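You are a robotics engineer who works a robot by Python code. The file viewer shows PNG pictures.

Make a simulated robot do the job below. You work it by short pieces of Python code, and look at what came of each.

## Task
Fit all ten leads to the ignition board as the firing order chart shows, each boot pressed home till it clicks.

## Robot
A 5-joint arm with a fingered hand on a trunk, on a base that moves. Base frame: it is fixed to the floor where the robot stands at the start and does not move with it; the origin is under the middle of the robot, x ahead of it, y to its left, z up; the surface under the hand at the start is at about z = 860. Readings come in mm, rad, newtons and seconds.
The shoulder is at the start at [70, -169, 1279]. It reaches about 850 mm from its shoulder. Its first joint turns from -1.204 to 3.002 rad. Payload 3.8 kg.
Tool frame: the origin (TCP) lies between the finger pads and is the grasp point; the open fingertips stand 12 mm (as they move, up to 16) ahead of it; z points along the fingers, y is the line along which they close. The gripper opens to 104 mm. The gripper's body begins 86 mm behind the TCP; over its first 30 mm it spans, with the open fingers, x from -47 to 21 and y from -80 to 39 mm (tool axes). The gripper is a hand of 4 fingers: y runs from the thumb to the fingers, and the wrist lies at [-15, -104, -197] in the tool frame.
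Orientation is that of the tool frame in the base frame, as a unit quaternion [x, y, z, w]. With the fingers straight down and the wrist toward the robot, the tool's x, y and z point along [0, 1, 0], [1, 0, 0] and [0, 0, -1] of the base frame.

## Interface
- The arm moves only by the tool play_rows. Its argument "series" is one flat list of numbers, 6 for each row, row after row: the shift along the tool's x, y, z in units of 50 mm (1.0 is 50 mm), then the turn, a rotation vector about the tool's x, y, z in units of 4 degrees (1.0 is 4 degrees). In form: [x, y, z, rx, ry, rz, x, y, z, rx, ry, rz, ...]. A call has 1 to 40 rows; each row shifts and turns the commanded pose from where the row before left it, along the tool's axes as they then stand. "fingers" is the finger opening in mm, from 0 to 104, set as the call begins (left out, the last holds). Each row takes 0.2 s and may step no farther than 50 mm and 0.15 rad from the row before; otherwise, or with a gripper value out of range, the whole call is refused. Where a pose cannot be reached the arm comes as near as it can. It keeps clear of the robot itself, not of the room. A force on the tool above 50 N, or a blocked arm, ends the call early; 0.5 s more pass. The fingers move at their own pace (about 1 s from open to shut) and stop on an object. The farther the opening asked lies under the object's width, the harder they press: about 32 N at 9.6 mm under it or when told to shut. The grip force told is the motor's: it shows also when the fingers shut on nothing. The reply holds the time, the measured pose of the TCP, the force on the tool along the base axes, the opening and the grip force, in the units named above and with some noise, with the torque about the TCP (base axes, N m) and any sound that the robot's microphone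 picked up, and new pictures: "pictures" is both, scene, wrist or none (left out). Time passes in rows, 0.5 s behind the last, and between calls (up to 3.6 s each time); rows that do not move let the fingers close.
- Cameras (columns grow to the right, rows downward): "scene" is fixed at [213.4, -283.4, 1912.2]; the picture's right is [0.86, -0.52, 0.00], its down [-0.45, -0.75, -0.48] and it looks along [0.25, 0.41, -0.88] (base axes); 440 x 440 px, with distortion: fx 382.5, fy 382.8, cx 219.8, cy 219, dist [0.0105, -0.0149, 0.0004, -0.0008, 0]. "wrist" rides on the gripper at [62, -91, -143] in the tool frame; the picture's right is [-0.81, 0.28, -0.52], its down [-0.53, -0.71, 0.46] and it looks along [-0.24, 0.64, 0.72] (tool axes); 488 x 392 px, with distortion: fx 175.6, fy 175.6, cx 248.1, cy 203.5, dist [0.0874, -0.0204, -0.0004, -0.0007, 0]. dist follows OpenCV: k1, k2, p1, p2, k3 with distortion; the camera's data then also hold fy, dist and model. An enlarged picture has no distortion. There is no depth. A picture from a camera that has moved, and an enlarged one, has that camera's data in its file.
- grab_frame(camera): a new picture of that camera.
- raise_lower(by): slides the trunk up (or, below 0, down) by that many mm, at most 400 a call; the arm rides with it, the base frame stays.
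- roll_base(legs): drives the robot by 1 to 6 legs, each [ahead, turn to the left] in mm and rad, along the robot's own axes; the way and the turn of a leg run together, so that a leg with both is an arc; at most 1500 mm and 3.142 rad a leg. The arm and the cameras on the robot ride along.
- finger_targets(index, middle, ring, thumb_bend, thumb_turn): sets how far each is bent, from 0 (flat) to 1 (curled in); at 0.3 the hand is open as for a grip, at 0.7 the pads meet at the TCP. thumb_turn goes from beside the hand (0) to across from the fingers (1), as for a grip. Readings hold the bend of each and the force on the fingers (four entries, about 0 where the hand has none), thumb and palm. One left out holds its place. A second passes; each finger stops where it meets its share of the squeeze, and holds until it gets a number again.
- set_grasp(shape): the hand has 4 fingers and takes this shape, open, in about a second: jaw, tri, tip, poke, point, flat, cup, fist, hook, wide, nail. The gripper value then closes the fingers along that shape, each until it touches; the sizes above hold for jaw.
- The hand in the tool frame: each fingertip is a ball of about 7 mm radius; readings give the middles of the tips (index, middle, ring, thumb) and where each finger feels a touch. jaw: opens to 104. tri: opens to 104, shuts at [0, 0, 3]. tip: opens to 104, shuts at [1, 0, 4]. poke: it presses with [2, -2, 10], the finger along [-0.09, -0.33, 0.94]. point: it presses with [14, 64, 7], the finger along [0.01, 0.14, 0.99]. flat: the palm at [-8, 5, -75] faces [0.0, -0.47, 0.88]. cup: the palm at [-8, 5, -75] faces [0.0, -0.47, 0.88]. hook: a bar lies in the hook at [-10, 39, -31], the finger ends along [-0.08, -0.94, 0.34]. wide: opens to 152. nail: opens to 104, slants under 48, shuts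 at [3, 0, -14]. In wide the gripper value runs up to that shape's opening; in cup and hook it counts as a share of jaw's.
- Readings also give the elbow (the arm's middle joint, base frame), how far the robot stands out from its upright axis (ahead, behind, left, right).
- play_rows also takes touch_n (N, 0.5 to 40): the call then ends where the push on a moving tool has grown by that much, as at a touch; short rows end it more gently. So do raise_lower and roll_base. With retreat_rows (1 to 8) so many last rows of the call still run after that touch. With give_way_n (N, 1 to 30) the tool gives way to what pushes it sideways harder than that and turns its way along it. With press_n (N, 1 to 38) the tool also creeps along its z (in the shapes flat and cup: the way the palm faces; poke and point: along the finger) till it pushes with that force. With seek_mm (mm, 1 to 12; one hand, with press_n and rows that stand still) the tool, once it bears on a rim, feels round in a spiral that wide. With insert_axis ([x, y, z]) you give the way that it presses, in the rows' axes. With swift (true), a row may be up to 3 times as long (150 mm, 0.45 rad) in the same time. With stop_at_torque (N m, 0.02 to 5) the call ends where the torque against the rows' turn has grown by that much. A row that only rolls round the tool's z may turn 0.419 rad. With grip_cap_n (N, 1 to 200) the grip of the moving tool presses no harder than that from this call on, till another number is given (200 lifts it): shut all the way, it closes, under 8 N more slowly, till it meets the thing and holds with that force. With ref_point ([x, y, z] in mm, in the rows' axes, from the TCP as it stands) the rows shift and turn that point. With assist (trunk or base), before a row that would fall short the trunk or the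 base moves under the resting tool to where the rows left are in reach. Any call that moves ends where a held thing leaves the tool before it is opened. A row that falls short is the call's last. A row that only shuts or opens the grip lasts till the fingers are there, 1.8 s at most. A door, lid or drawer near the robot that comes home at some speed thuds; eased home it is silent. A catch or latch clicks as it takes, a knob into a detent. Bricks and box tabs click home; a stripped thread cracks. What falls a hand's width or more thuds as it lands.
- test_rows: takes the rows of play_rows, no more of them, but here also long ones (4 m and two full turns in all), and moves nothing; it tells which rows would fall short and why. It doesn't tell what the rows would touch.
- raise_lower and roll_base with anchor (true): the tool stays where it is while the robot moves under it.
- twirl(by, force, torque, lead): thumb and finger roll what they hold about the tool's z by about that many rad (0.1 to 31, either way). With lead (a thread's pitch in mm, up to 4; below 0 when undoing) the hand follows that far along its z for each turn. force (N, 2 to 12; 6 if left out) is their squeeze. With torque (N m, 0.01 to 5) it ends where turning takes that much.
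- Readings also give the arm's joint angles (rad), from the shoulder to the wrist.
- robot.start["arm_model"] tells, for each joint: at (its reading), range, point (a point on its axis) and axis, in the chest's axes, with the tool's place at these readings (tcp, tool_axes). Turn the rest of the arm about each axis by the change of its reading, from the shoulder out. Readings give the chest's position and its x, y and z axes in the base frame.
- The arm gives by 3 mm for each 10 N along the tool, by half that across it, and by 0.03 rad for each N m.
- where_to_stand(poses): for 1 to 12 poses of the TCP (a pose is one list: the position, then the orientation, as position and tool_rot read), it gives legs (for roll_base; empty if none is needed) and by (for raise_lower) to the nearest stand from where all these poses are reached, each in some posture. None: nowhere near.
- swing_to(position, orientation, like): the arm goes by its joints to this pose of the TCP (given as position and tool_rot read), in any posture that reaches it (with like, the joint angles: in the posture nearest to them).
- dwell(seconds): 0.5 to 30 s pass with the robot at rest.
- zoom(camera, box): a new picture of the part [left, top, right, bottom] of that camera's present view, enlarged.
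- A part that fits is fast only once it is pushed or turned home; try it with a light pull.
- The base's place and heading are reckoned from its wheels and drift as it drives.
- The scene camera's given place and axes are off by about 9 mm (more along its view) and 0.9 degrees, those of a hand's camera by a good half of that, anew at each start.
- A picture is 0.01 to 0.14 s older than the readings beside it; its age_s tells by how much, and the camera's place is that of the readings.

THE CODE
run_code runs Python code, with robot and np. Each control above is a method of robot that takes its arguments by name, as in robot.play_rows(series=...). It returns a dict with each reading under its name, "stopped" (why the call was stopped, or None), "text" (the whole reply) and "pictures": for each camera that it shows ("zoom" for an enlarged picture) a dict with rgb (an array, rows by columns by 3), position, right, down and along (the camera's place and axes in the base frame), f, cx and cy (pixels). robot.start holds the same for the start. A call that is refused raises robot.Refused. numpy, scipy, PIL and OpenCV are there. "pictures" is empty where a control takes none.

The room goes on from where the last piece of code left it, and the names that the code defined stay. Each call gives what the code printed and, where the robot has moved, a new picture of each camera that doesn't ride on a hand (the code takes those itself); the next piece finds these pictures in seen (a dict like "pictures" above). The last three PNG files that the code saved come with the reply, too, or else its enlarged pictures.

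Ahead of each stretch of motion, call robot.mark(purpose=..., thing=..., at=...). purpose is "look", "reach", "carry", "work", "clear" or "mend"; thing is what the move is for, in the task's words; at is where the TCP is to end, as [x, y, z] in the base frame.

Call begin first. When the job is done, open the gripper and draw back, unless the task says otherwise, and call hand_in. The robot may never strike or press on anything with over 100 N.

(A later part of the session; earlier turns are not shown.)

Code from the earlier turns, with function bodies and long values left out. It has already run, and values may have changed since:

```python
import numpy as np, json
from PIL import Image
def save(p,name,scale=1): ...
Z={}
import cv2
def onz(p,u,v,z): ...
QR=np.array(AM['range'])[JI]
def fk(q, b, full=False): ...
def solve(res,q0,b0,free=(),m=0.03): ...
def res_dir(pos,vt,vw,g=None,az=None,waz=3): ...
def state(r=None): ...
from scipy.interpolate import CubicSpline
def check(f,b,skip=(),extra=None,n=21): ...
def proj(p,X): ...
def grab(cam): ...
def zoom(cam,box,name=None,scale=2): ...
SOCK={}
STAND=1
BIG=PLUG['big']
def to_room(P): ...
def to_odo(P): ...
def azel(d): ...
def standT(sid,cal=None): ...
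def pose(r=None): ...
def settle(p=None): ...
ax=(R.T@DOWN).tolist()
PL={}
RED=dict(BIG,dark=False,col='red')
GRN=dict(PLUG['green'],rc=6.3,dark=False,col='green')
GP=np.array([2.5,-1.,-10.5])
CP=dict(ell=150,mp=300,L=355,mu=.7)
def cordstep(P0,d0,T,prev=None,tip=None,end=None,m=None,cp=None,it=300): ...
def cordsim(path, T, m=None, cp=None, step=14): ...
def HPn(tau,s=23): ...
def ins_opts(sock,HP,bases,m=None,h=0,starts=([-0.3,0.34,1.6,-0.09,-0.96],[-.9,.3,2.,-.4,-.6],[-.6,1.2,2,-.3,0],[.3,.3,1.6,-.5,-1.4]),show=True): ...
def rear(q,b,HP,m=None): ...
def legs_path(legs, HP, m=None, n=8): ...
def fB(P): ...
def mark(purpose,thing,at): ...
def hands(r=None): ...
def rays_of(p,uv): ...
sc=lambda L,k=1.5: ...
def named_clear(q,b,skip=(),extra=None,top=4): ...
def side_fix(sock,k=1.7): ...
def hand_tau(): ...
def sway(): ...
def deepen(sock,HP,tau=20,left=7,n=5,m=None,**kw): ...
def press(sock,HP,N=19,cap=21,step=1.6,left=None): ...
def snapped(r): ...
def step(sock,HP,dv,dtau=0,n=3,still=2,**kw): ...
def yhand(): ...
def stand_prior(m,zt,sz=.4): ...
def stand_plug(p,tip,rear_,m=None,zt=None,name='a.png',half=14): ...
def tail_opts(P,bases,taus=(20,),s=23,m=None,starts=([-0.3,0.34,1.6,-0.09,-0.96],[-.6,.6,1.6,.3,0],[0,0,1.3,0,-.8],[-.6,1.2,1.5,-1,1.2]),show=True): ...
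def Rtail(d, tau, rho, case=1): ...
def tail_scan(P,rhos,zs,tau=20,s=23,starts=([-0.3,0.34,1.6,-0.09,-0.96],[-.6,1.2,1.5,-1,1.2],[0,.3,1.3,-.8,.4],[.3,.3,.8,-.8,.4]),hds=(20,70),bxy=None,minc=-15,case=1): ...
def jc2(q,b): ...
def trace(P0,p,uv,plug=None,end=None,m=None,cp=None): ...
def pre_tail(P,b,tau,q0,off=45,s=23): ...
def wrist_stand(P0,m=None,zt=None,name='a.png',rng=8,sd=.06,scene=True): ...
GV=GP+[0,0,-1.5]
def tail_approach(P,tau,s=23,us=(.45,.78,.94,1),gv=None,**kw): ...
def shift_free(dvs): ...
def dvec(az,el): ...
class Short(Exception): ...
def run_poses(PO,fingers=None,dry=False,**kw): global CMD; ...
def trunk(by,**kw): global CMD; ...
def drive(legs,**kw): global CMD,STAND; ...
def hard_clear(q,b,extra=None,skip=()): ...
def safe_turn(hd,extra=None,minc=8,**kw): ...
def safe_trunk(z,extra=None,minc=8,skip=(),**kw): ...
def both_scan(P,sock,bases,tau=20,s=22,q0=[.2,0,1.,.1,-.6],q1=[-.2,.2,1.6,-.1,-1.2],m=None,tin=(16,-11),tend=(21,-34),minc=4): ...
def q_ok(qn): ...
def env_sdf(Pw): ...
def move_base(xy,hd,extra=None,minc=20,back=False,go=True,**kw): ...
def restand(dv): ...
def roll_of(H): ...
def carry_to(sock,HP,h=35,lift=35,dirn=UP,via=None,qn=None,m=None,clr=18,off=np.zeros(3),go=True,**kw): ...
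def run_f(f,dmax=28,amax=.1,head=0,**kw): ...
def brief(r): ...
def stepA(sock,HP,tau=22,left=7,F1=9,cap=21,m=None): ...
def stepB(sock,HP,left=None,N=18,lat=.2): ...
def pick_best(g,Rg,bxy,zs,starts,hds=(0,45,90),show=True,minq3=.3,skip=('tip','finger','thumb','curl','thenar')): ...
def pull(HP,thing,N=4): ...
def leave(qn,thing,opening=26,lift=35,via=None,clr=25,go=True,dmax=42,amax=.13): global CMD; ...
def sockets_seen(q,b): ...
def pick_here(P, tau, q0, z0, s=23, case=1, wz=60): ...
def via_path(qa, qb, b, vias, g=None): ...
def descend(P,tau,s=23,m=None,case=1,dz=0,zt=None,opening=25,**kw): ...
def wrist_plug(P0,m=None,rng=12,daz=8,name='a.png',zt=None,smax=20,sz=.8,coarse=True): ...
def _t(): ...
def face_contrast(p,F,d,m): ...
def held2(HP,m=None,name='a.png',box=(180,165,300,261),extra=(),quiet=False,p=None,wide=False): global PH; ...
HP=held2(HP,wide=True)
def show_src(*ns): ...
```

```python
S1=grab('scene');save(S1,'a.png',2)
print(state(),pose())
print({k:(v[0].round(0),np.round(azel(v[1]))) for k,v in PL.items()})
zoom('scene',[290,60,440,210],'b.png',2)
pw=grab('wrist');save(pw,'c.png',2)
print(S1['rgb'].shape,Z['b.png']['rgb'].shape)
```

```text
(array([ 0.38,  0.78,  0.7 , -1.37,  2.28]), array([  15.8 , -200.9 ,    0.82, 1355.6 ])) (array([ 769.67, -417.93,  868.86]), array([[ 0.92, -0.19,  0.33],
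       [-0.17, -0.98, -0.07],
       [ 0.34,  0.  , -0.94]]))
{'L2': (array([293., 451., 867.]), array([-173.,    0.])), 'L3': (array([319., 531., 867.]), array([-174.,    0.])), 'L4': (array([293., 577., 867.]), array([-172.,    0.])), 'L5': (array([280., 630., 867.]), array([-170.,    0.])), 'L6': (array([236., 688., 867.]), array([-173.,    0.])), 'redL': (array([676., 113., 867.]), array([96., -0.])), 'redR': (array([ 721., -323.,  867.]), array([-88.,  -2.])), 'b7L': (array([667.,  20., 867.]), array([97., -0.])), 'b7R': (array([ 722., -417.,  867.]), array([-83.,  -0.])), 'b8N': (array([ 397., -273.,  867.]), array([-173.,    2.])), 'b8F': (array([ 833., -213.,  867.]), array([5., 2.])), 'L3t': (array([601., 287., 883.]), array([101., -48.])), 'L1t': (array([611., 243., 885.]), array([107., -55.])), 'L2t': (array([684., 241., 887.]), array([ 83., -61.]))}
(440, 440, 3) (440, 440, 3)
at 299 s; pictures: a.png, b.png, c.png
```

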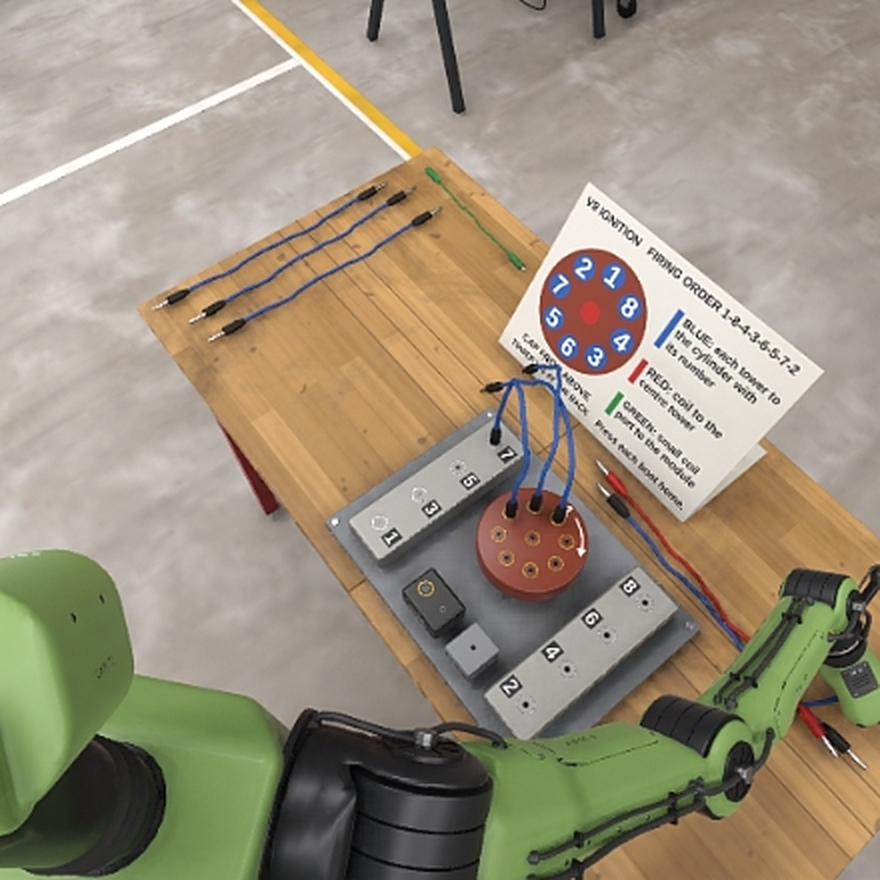

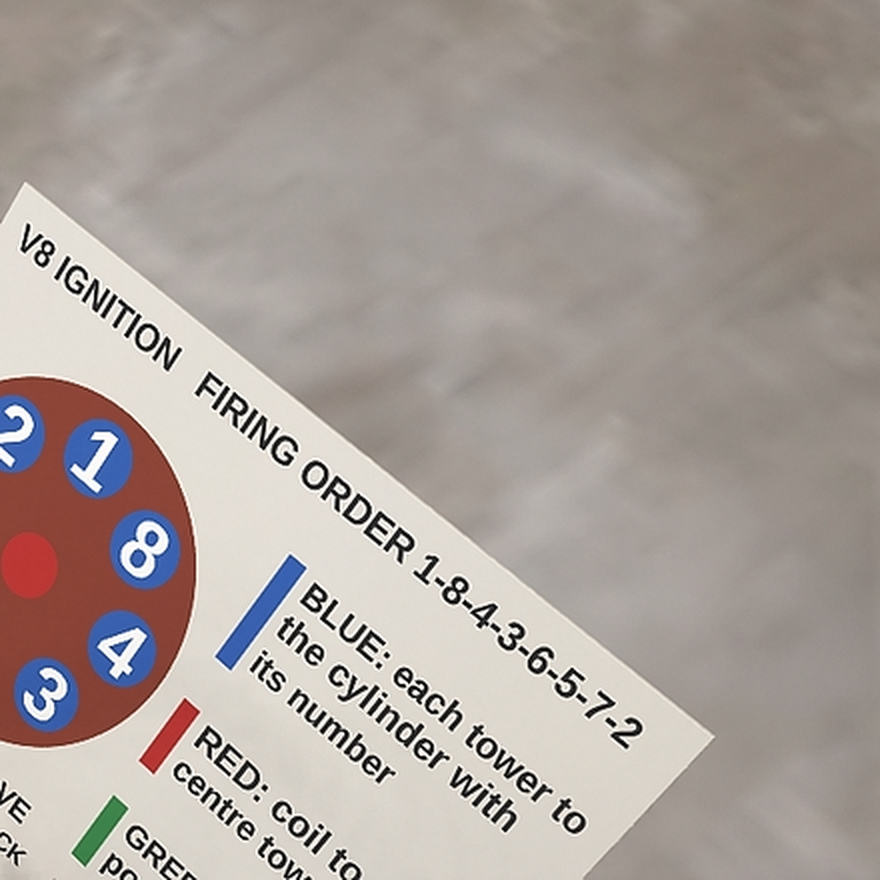

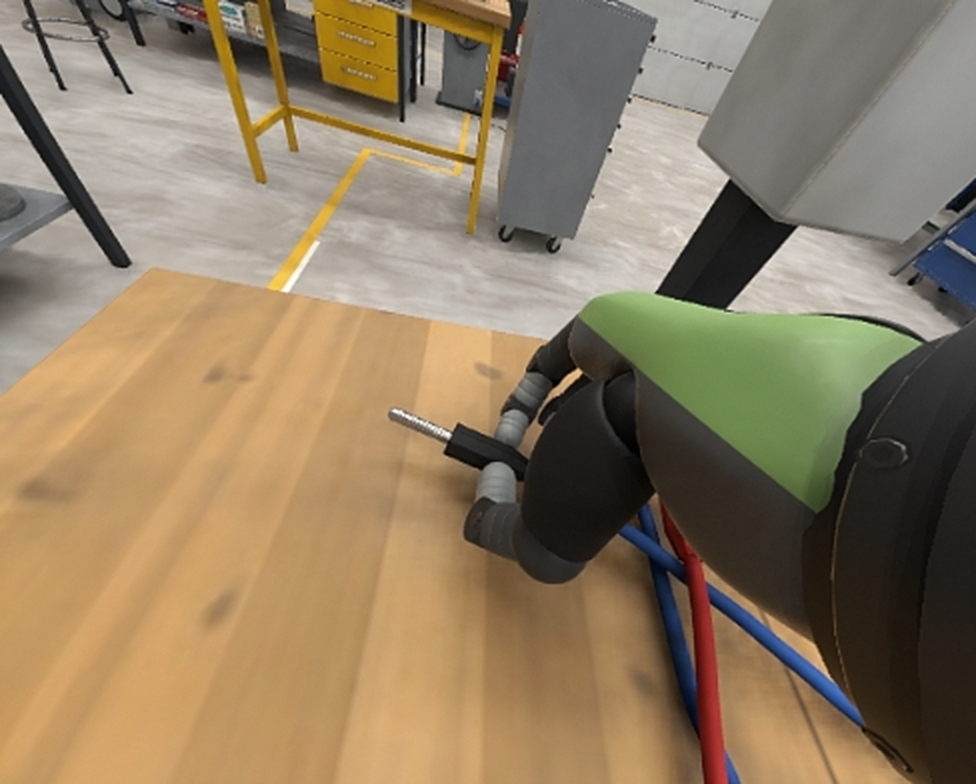

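```python
pa=zoom('scene',[340,300,440,400],'a.png',2)
pb=zoom('wrist',[280,232,480,392],'b.png',2)
pc=zoom('scene',[280,215,380,315],'c.png',2)
```

```text
at 299 s; pictures: a.png, b.png, c.png
```

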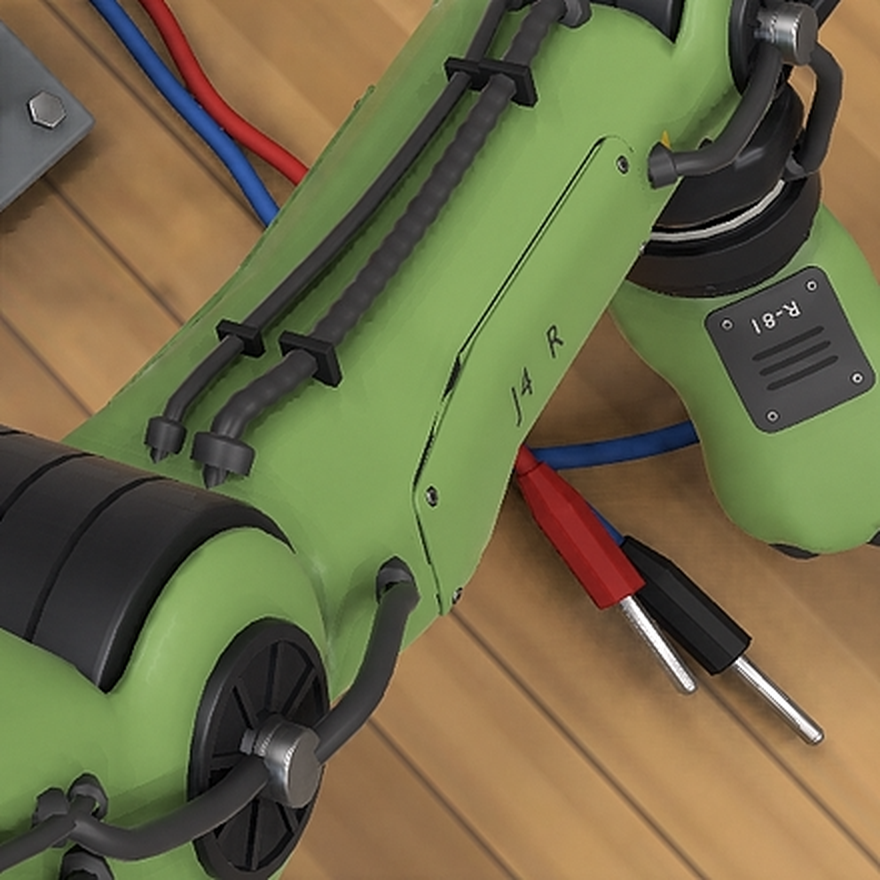

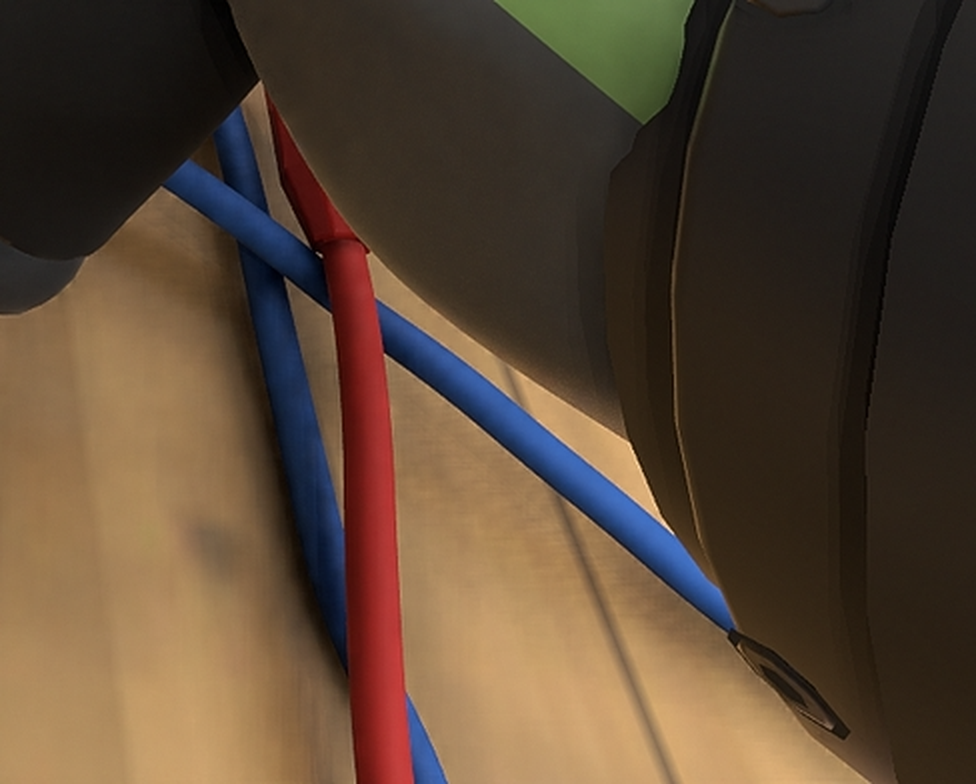

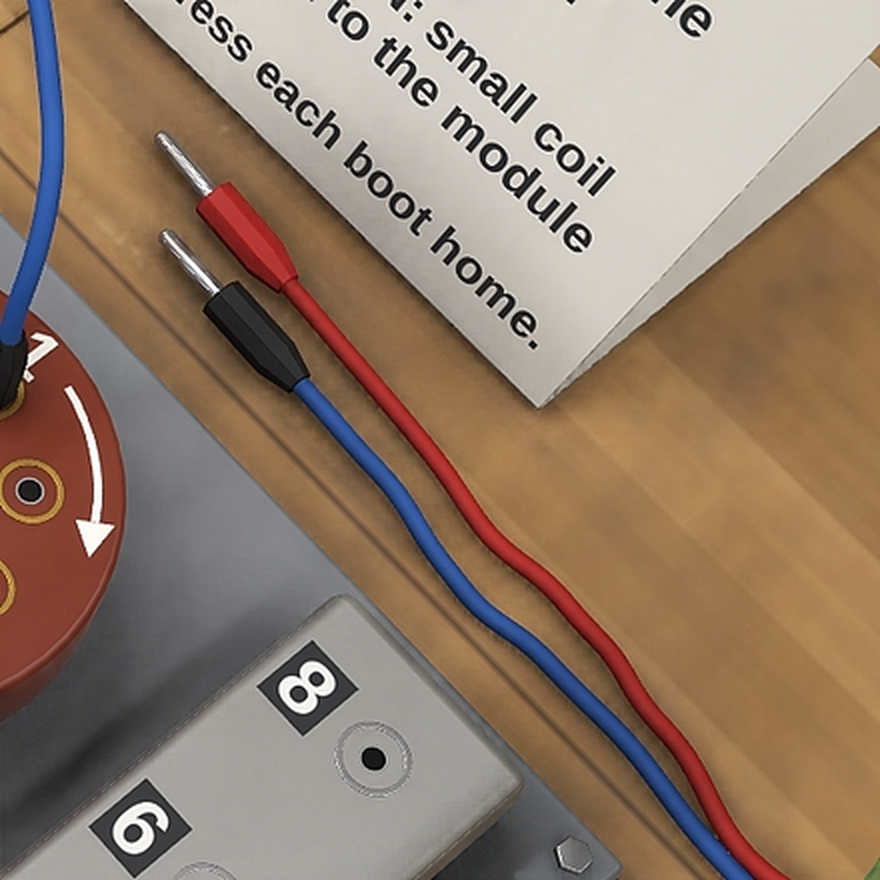

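```python
settle();q,b=state();print(QR)
HP=held2(HP,name='a.png')
print('red crossing', onz(pa,*sc([520,455],2),880),'red tip',onz(pa,*sc([690,688],2),863),'b7 tip',onz(pa,*sc([818,738],2),863))
P0,d0=rear(q,b,HP);P0=to_room(P0);print(P0,d0,azel(-d0),standT(STAND))
N=16
tip=np.array([375,-300,863.]);s=np.linspace(0,1,N+2)[:,None]
B_=(1-s)**3*P0+3*s*(1-s)**2*(P0+d0*120)+3*s*s*(1-s)*(tip+[150,0,0])+s**3*(tip+[60,0,0]);Tc=np.diff(B_,axis=0);Tc/=np.linalg.norm(Tc,axis=1)[:,None]
o=cordsim([(P0,d0)],Tc);Xc,Tc=o[-1];print(Xc.round()[::2])
def qat(g,az,el,q0,b):
    qq,_,e=solve(res_dir(to_odo(np.array(g,float)),HP[1],dvec(az,el),g=GP),q0,b,m=.06);return qq,e
for g,az,el,z in [((830,-410,960),-10,35,1356),((870,-400,1060),-10,45,1356),((890,-400,1150),-10,45,1356),((890,-400,1230),-10,45,1430),((900,-400,1280),0,45,1430)]:
    bb=b.copy();bb[3]=z;qq,e=qat(g,az,el,q,bb);print(g,qq,'%.1f'%e,np.round(azel(fk(qq,bb)[1][:,2])),named_clear(qq,bb,(),None,2))
```

```text
[[-1.15  2.97]
 [-0.2   2.57]
 [ 0.03  2.51]
 [-2.01  2.01]
 [-3.    3.  ]]
s 25.0 axis-GP [ 0.   0.7 -0.1] mid -1.5 tau 13.5 dy -0.006 roll 20 tilt 96.3 fit 69/69 tip 7 0.09 fc 1.0 tip [56.03 -0.58  2.27]
red crossing [ 698.01 -365.18  880.  ] red tip [ 702.76 -440.02  863.  ] b7 tip [ 724.76 -468.65  863.  ]
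[ 765.1  -396.56  876.46] [-0.98  0.18 -0.11] (np.float64(-10.30406503571272), np.float64(6.245940388932979)) (array([[ 1.  , -0.03,  0.  ],
       [ 0.03,  1.  ,  0.  ],
       [ 0.  ,  0.  ,  1.  ]]), array([ 1.7 , -0.07, -1.26]))
[[ 765. -397.  876.]
 [ 722. -389.  871.]
 [ 678. -381.  867.]
 [ 635. -373.  864.]
 [ 591. -365.  863.]
 [ 547. -357.  863.]
 [ 504. -349.  863.]
 [ 460. -341.  863.]
 [ 416. -333.  865.]
 [ 377. -326.  866.]]
(830, -410, 960) [ 0.06  0.94  1.1  -1.21  2.76] 0.0 [ -0. -41.] [(82, 'curl', 'table'), (149, 'wrist', 'bankR')]
(870, -400, 1060) [ 0.09  1.06  1.21 -1.23  2.82] 0.0 [  1. -31.] [(156, 'wrist', 'chart'), (174, 'curl', 'table')]
(890, -400, 1150) [ 0.28  1.12  1.21 -1.39  2.62] 0.0 [ -4. -31.] [(161, 'wrist', 'chart'), (265, 'curl', 'table')]
(890, -400, 1230) [ 0.29  1.13  1.22 -1.4   2.61] 0.0 [ -4. -31.] [(187, 'cuff', 'chart'), (346, 'curl', 'table')]
(900, -400, 1280) [ 0.33  1.18  1.24 -1.39  2.47] 0.0 [ -3. -31.] [(196, 'cuff', 'chart'), (366, 'elbow', 'bankR')]
at 299 s; pictures: a.png
```

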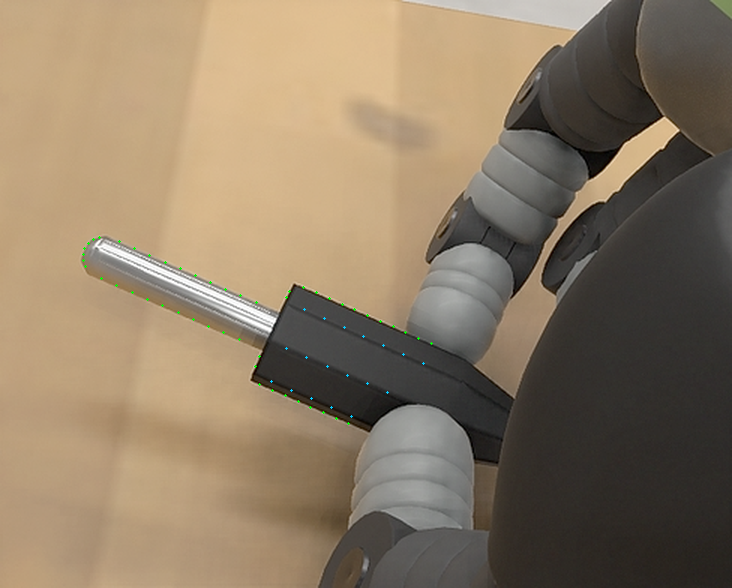

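```python
q,b=state();Q=[q]
for g,az,el in [((810,-405,925),-10,28),((850,-402,1000),-10,42),((880,-400,1090),-8,46),((895,-398,1180),-5,46)]:
    qq,e=qat(g,az,el,Q[-1],b);Q.append(qq);print(qq,round(e,1))
fG=CubicSpline([0,.25,.5,.75,1],Q,bc_type='natural');bu=b.copy();bu[3]=1430
pa_=legs_path([('q',fG,b),('b',Q[-1],b,bu)],HP,n=8);pa_=[(to_room(p_),d_) for p_,d_ in pa_]
o=cordsim(pa_,Tc)
import matplotlib;matplotlib.use('Agg');import matplotlib.pyplot as plt
fig,ax=plt.subplots(figsize=(8,6))
for X,T in o: ax.plot(X[:,0],X[:,2]);ax.plot(X[-4:,0],X[-4:,2],'k',lw=3)
ax.axvline(698,color='r');ax.set_aspect('equal');fig.savefig('a.png')
```

```text
[ 0.11  0.88  1.04 -1.26  2.66] 0.0
[ 0.02  1.01  1.17 -1.15  2.86] 0.0
[ 0.13  1.1   1.21 -1.26  2.77] 0.0
[ 0.29  1.16  1.24 -1.39  2.57] 0.0
Traceback (most recent call last):
  File "code199", line 7, in <module>
    import matplotlib;matplotlib.use('Agg');import matplotlib.pyplot as plt
    ^^^^^^^^^^^^^^^^^
ModuleNotFoundError: No module named 'matplotlib'
at 299 s; pictures: none, as the robot has not moved
```

```python
def sideview(curves,name='a.png',ax=0,lo=(300,850),hi=(1000,1350),k=1.2,vl=()):
    W,H=int((hi[0]-lo[0])*k),int((hi[1]-lo[1])*k);im=np.full((H,W,3),255,np.uint8);uv=lambda P:np.c_[(P[:,ax]-lo[0])*k,(hi[1]-P[:,2])*k].astype(np.int32)
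    for X in curves: cv2.polylines(im,[uv(X)],False,(0,0,255),1,cv2.LINE_AA);cv2.polylines(im,[uv(X[-4:])],False,(0,0,0),2,cv2.LINE_AA)
    for v in vl: cv2.line(im,(int((v-lo[0])*k),0),(int((v-lo[0])*k),H),(255,0,0),1)
    Image.fromarray(im).save(name)
sideview([X for X,_ in o],vl=[698,920])
```

```text
at 299 s; pictures: a.png
```

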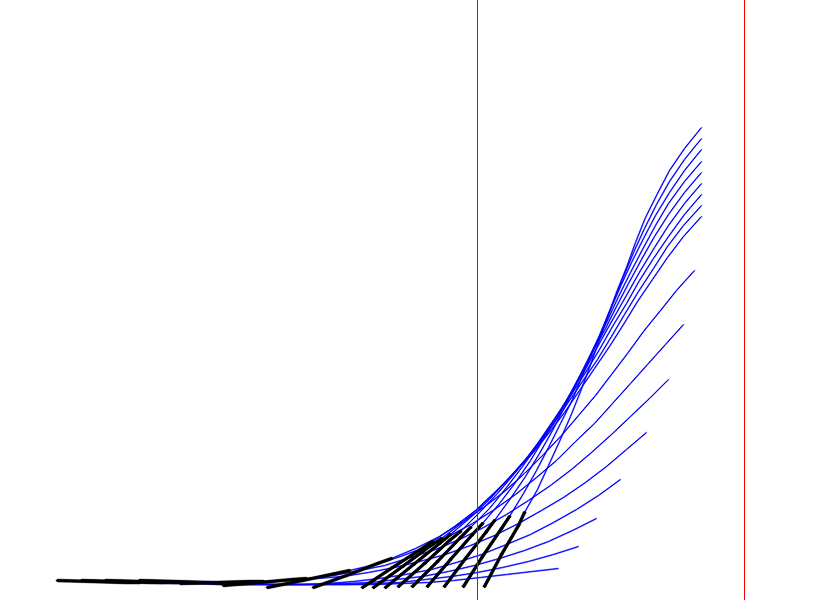

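```python
q,b=state();print(check(fG,b,('tip','curl','finger','thumb'),None,15))
mark('carry','blue lead for tower 8',fk(fG(1),b)[0])
run_f(fG,dmax=24,amax=.09);hands();settle()
pw=grab('wrist');save(pw,'b.png',2)
S1=grab('scene');zoom('scene',[300,250,440,390],'a.png',2)
HP=held2(HP,name=None,wide=True)
```

```text
(((43.6, 'palm', 'table'), np.float64(0.0)), np.float64(0.14))
t303 pos[ 891.8 -420.  1172.5] q[ 0.3   1.16  1.24 -1.38  2.56] b(16.0 -200.9 47.27 z1355.6) F[0.2, -0.6, -0.3] gap9.3 ff16.0  
   rows 17 err [0.5 0.3 1.2] [ 0.3 -0.2 -0.3]
  tips [5.1, 10.9, -14.4] [3.9, -14.3, -15.5] ff [13.3, 0.0, 0.0, 0.1, 14.0, 0.1] touch [[5.1, 7.3, -10.8], [4.3, -8.7, -12.0]] M [0.03, 0.0, -0.04]
s 25.3 axis-GP [ 0.   0.8 -0.2] mid -1.7 tau 10.6 dy -0.005 roll 18 tilt 138.9 fit 68/70 tip 7 0.11 fc 0.5 tip [56.89 -0.46 -0.51]
at 304 s; pictures: scene, b.png, a.png
```

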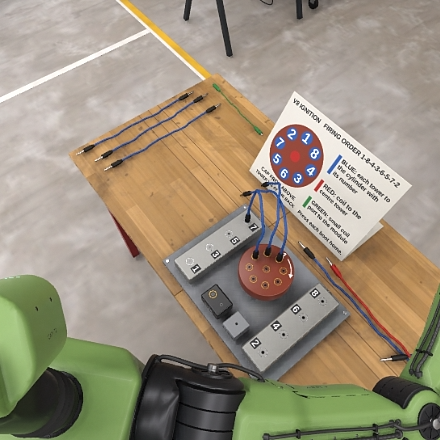

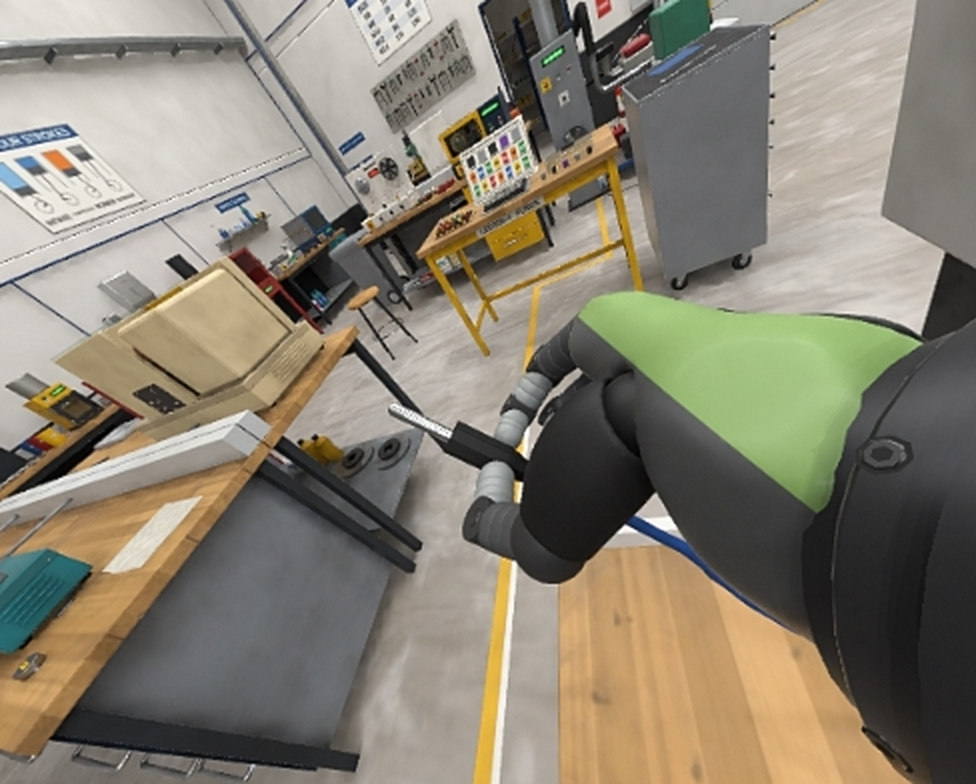

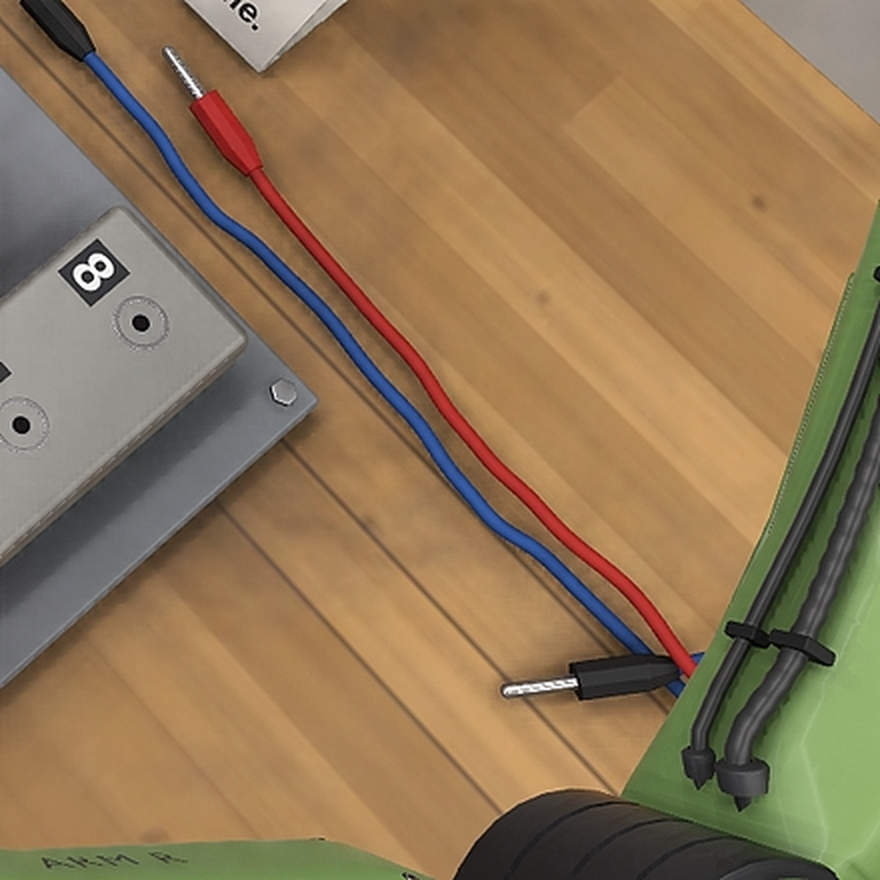

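```python
pa=Z['a.png']
for n,uv,z in [('redL tip',[168,50],863),('redL rear',[255,172],866),('b8 tip',[505,690],863),('b8 rear',[680,668],895),('red mid',[500,470],870)]: print(n,onz(pa,*sc(uv,2),z).round())
pb=zoom('scene',[360,320,440,400],'a.png',2)
pc=zoom('scene',[340,340,440,440],'b.png',2)
print(fB(np.array([[460,-680,0],[-185,-680,0.]])))
print(proj(S1,np.array([[720,-550,863],[730,-500,863],[700,-450,880]])))
```

```text
redL tip [709. -58. 863.]
redL rear [ 704. -127.  866.]
b8 tip [ 650. -357.  863.]
b8 rear [ 703. -384.  895.]
red mid [ 707. -287.  870.]
[[1013.56 -638.89    0.  ]
 [ 373.91 -721.79    0.  ]]
[[456.   415.92]
 [443.7  394.42]
 [423.6  381.75]]
at 304 s; pictures: a.png, b.png
```

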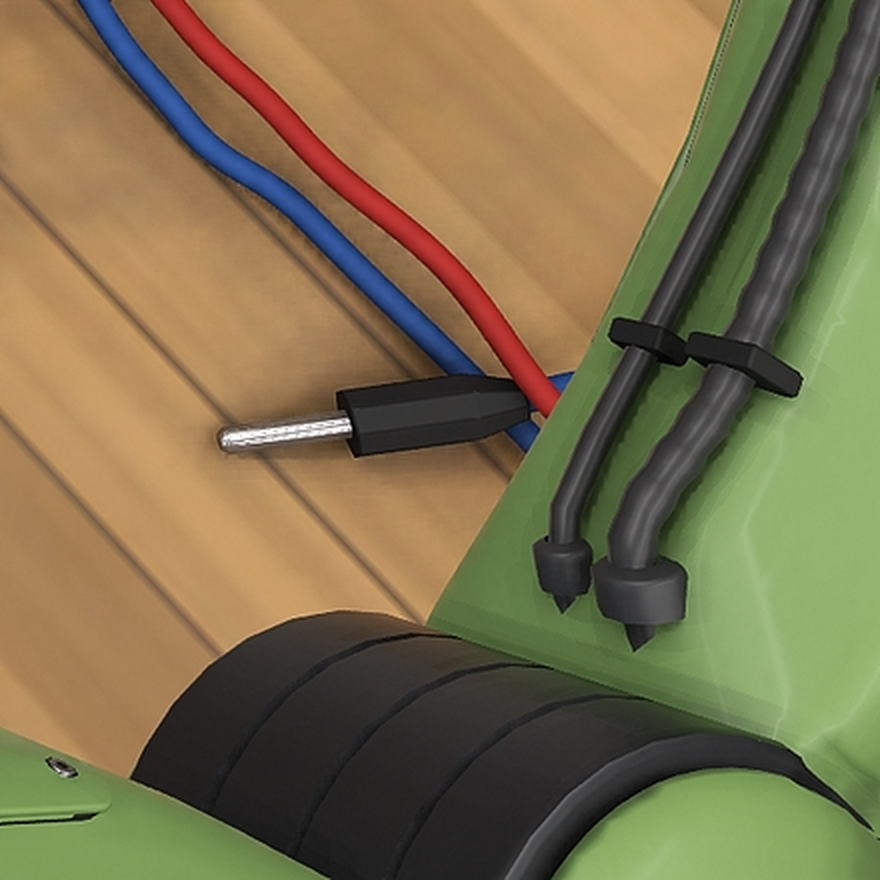

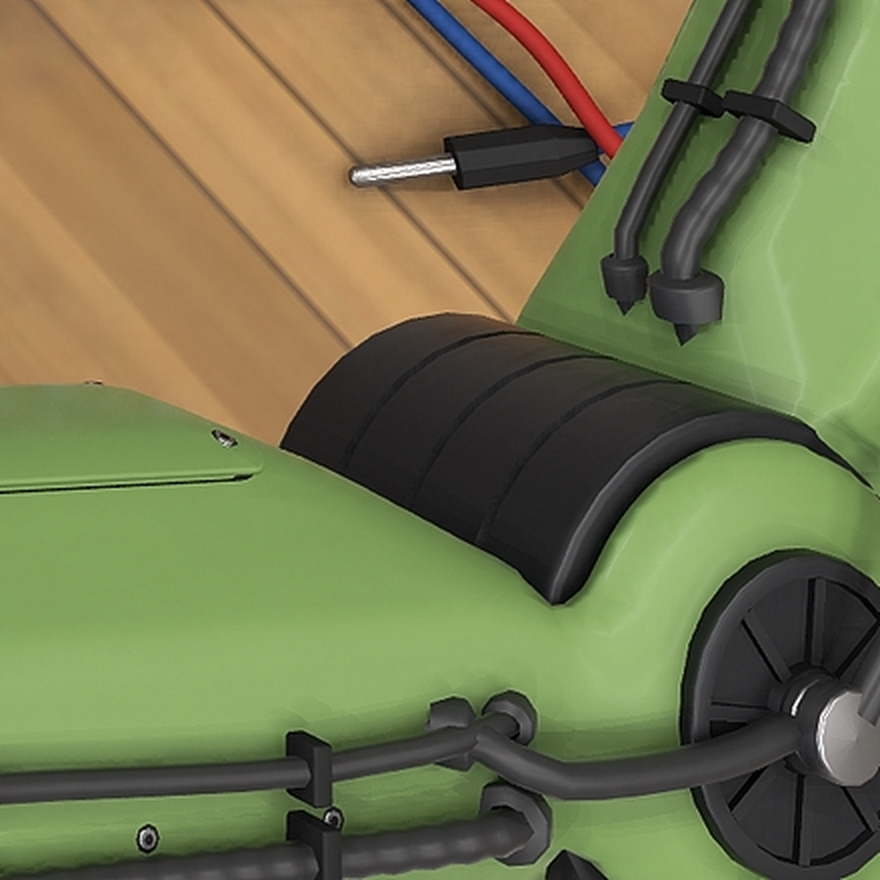

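```python
q,b=state();Q=[q]
P0,d0=rear(q,b,HP);X,Tc,_=cordstep(to_room(P0),d0,o[8][1],tip=np.array([650,-357,863.]));print(X[-4:].round())
for g,az,el in [((893,-345,1215),5,50),((890,-300,1270),12,52),((880,-280,1320),20,52)]:
    qq,e=qat(g,az,el,Q[-1],b);Q.append(qq);print(qq,round(e,1),named_clear(qq,b,(),None,2))
fG=CubicSpline([0,.35,.7,1],Q,bc_type='natural');bu=b.copy();bu[3]=1430
pa_=legs_path([('q',fG,b),('b',Q[-1],b,bu)],HP,n=5);pa_=[(to_room(p_),d_) for p_,d_ in pa_]
o2=cordsim(pa_,Tc);sideview([X for X,_ in o2],vl=[698,920],hi=(1000,1420))
for X,T in o2: print(X[-4].round(),X[-1].round(),np.round(azel(T[-1])))
```

```text
[[ 714. -370.  879.]
 [ 703. -368.  876.]
 [ 677. -363.  869.]
 [ 648. -357.  860.]]
[ 0.33  1.16  1.38 -1.41  2.47] 0.0 [(175, 'cuff', 'chart'), (293, 'elbow', 'bankR')]
[ 0.44  1.14  1.47 -1.44  2.34] 0.0 [(169, 'cuff', 'chart'), (291, 'elbow', 'bankR')]
[ 0.54  1.15  1.55 -1.49  2.19] 0.0 [(177, 'tip', 'chart'), (297, 'elbow', 'bankR')]
[ 676. -377.  891.] [ 614. -372.  859.] [175. -28.]
[ 676. -371.  903.] [ 620. -372.  861.] [-179.  -38.]
[ 697. -363.  911.] [ 648. -370.  861.] [-172.  -45.]
[ 736. -348.  921.] [ 701. -358.  861.] [-165.  -58.]
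[ 806. -317.  932.] [ 797. -321.  863.] [-158.  -82.]
[ 824. -302.  962.] [ 823. -302.  892.] [-157.  -89.]
[ 824. -302.  977.] [ 822. -302.  907.] [-160.  -89.]
[ 824. -302.  991.] [ 822. -302.  921.] [-160.  -89.]
[ 824. -302. 1006.] [ 822. -302.  936.] [-160.  -89.]
[ 824. -302. 1021.] [ 822. -302.  951.] [-160.  -89.]
[ 824. -302. 1036.] [ 822. -302.  966.] [-160.  -89.]
at 304 s; pictures: a.png
```

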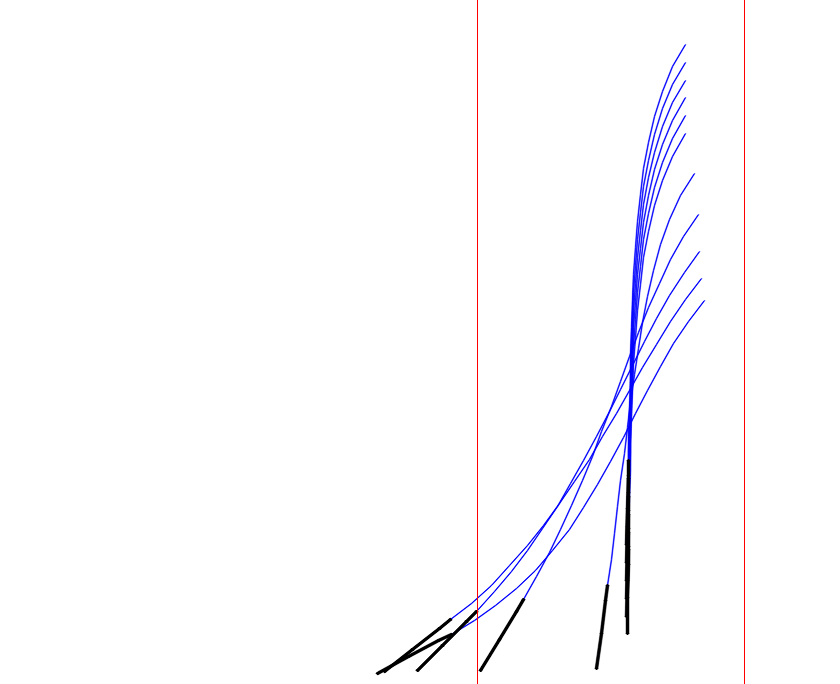

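```python
q,b=state();f_=lambda s:fG(s*.8)
mark('carry','blue lead for tower 8',fk(f_(1),b)[0])
run_f(f_,dmax=16,amax=.08);hands();settle()
S1=grab('scene');zoom('scene',[300,250,440,390],'a.png',2)
pw=grab('wrist');save(pw,'b.png',2)
```

```text
t306 pos[ 885.4 -313.5 1278.8] q[ 0.47  1.14  1.5  -1.46  2.3 ] b(15.8 -201.0 47.27 z1355.6) F[-0.5, -0.1, -0.4] gap9.3 ff15.8  
   rows 11 err [0.2 2.  0.4] [ 0.2 -0.  -0.3]
  tips [5.1, 10.9, -14.4] [4.9, -14.4, -15.5] ff [13.4, 0.1, 0.0, 0.1, 14.1, 0.0] touch [[5.0, 7.2, -11.6], [4.6, -9.7, -11.8]] M [-0.03, -0.05, 0.0]
at 307 s; pictures: scene, a.png, b.png
```

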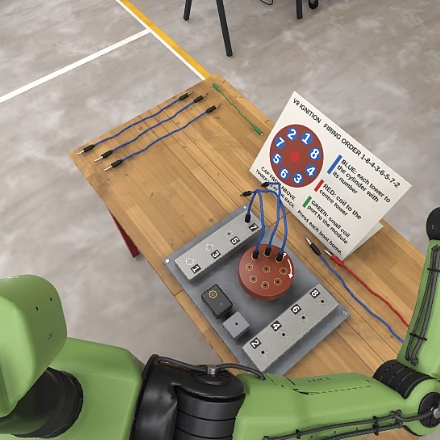

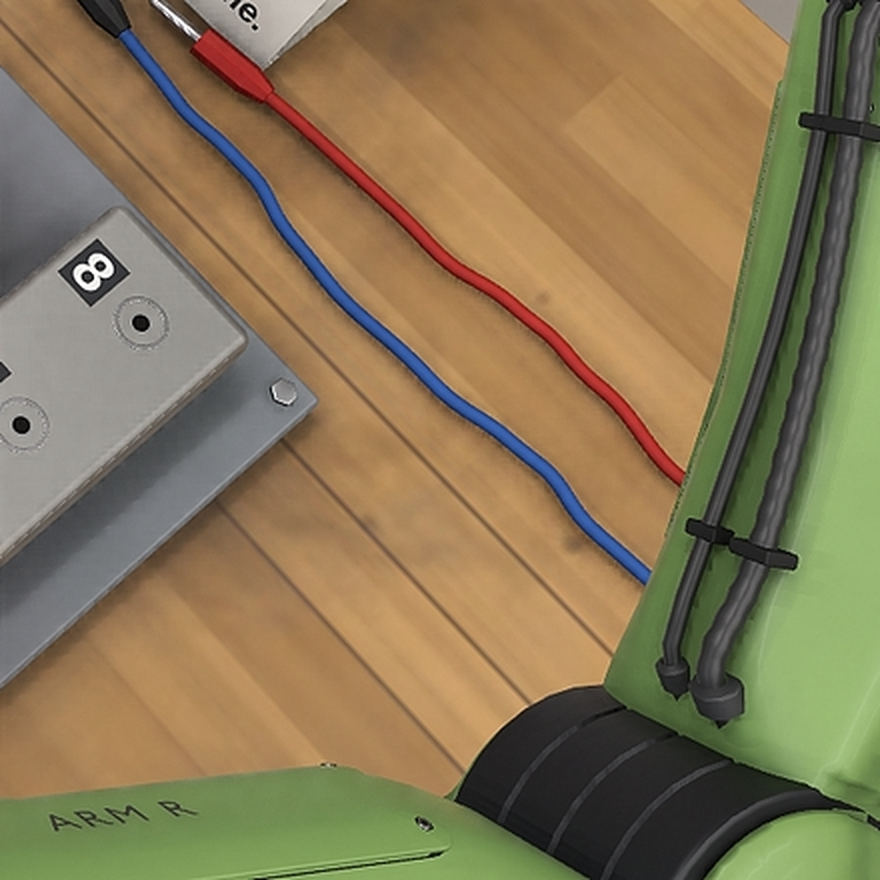

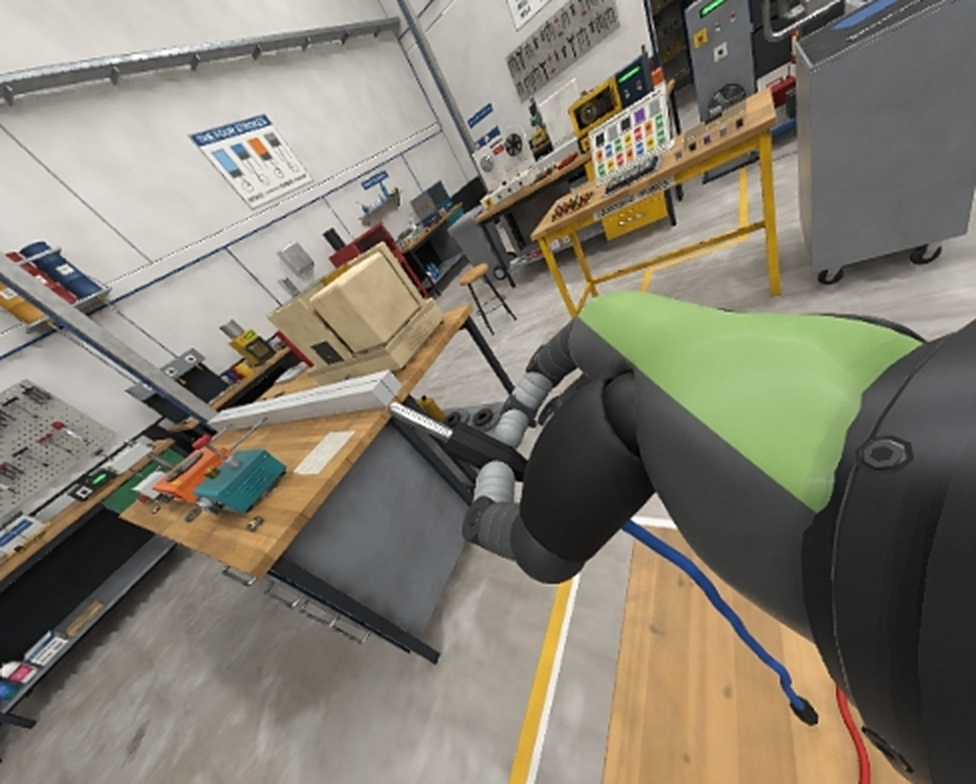

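```python
pch=zoom('scene',[290,60,440,210],'a.png',1.5)
HP=held2(HP,name=None,wide=True)
q,b=state();P0,d0=rear(q,b,HP);oc=cordsim([(to_room(P0),d0)],o2[4][1]);Xc,Tc=oc[-1];print(Xc[-4:].round())
sk=to_odo(SOCK['t8'])
for tau in (14,22):
  print('tau',tau)
  oo=ins_opts(sk,HPn(tau,25),[(b[0],b[1],hd,z) for hd in (44,47.3,52,56) for z in (1356,1400,1440)],h=-20,starts=([-0.48,0.57,1.76,0.05,-0.83],))
```

```text
s 24.9 axis-GP [ 0.1  0.4 -0.5] mid -1.8 tau 7.3 dy -0.031 roll 18 tilt 145.6 fit 66/67 tip 7 0.11 fc 0.0 tip [57.03 -2.28 -4.02]
[[ 805. -317.  929.]
 [ 803. -317.  917.]
 [ 799. -318.  890.]
 [ 795. -320.  860.]]
tau 14
b [  15.8 -201. ] hd 44 z 1356 [-0.35  0.34  2.04 -0.31 -1.09] zaz 9 sv 63 elbow [ 205. -412. 1045.] (11.5, 'thenar', 'cap')
b [  15.8 -201. ] hd 44 z 1400 [-0.34  0.28  1.89 -0.17 -1.15] zaz 9 sv 70 elbow [ 192. -397. 1082.] (11.5, 'thenar', 'cap')
b [  15.8 -201. ] hd 44 z 1440 [-0.31  0.23  1.74 -0.04 -1.2 ] zaz 8 sv 72 elbow [ 186. -381. 1117.] (11.5, 'thenar', 'cap')
b [  15.8 -201. ] hd 47 z 1356 [-0.42  0.54  2.03 -0.19 -0.93] zaz 17 sv 49 elbow [ 253. -451. 1078.] (11.5, 'thenar', 'cap')
b [  15.8 -201. ] hd 47 z 1400 [-0.4   0.42  1.89 -0.1  -1.03] zaz 15 sv 63 elbow [ 227. -426. 1103.] (11.5, 'thenar', 'cap')
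b [  15.8 -201. ] hd 47 z 1440 [-0.36  0.34  1.74  0.01 -1.1 ] zaz 13 sv 69 elbow [ 213. -405. 1131.] (11.5, 'thenar', 'cap')
b [  15.8 -201. ] hd 52 z 1356 [-0.56  0.89  1.9   0.2  -0.69] zaz 38 sv 42 elbow [ 346. -483. 1160.] (14.3, 'thenar', 'cap')
b [  15.8 -201. ] hd 52 z 1400 [-0.5   0.65  1.83  0.11 -0.85] zaz 27 sv 54 elbow [ 291. -458. 1148.] (12.3, 'thenar', 'cap')
b [  15.8 -201. ] hd 52 z 1440 [-0.44  0.51  1.71  0.14 -0.96] zaz 22 sv 63 elbow [ 261. -432. 1160.] (11.7, 'thenar', 'cap')
b [  15.8 -201. ] hd 56 z 1356 [-0.63  1.08  1.72  0.57 -0.61] zaz 55 sv 65 elbow [ 403. -464. 1209.] (17.3, 'cam', 'bankR')
b [  15.8 -201. ] hd 56 z 1400 [-0.58  0.83  1.73  0.37 -0.74] zaz 40 sv 58 elbow [ 348. -462. 1193.] (14.9, 'thenar', 'cap')
b [  15.8 -201. ] hd 56 z 1440 [-0.52  0.65  1.65  0.31 -0.85] zaz 32 sv 61 elbow [ 306. -442. 1191.] (13.1, 'thenar', 'cap')
tau 22
b [  15.8 -201. ] hd 44 z 1356 [-0.31  0.33  2.1  -0.53 -1.01] zaz 5 sv 63 elbow [ 210. -400. 1041.] (10.0, 'finger', 'boott2')
b [  15.8 -201. ] hd 44 z 1400 [-0.31  0.28  1.96 -0.38 -1.06] zaz 5 sv 70 elbow [ 197. -391. 1080.] (10.1, 'finger', 'boott2')
b [  15.8 -201. ] hd 44 z 1440 [-0.3   0.24  1.81 -0.25 -1.1 ] zaz 5 sv 73 elbow [ 190. -379. 1116.] (9.9, 'finger', 'boott2')
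b [  15.8 -201. ] hd 47 z 1356 [-0.38  0.51  2.11 -0.44 -0.84] zaz 11 sv 49 elbow [ 252. -438. 1070.] (13.9, 'finger', 'boott2')
b [  15.8 -201. ] hd 47 z 1400 [-0.37  0.41  1.96 -0.32 -0.93] zaz 10 sv 62 elbow [ 230. -420. 1100.] (13.3, 'finger', 'boott2')
b [  15.8 -201. ] hd 47 z 1440 [-0.35  0.35  1.82 -0.2  -0.99] zaz 9 sv 68 elbow [ 217. -403. 1130.] (12.8, 'finger', 'boott2')
b [  15.8 -201. ] hd 52 z 1356 [-0.57  0.92  2.   -0.04 -0.55] zaz 32 sv 27 elbow [ 354. -484. 1167.] (20.4, 'thenar', 'cap')
b [  15.8 -201. ] hd 52 z 1400 [-0.49  0.66  1.93 -0.13 -0.73] zaz 21 sv 47 elbow [ 294. -457. 1149.] (19.3, 'thenar', 'cap')
b [  15.8 -201. ] hd 52 z 1440 [-0.44  0.52  1.81 -0.07 -0.84] zaz 18 sv 60 elbow [ 264. -433. 1162.] (18.8, 'finger', 'boott2')
b [  15.8 -201. ] hd 56 z 1356 [-0.67  1.18  1.78  0.47 -0.47] zaz 54 sv 55 elbow [ 424. -461. 1237.] (25.1, 'thenar', 'cap')
b [  15.8 -201. ] hd 56 z 1400 [-0.61  0.89  1.82  0.18 -0.6 ] zaz 37 sv 46 elbow [ 361. -466. 1208.] (21.4, 'thenar', 'cap')
b [  15.8 -201. ] hd 56 z 1440 [-0.53  0.69  1.75  0.1  -0.72] zaz 28 sv 55 elbow [ 313. -448. 1199.] (19.9, 'thenar', 'cap')
at 307 s; pictures: a.png
```

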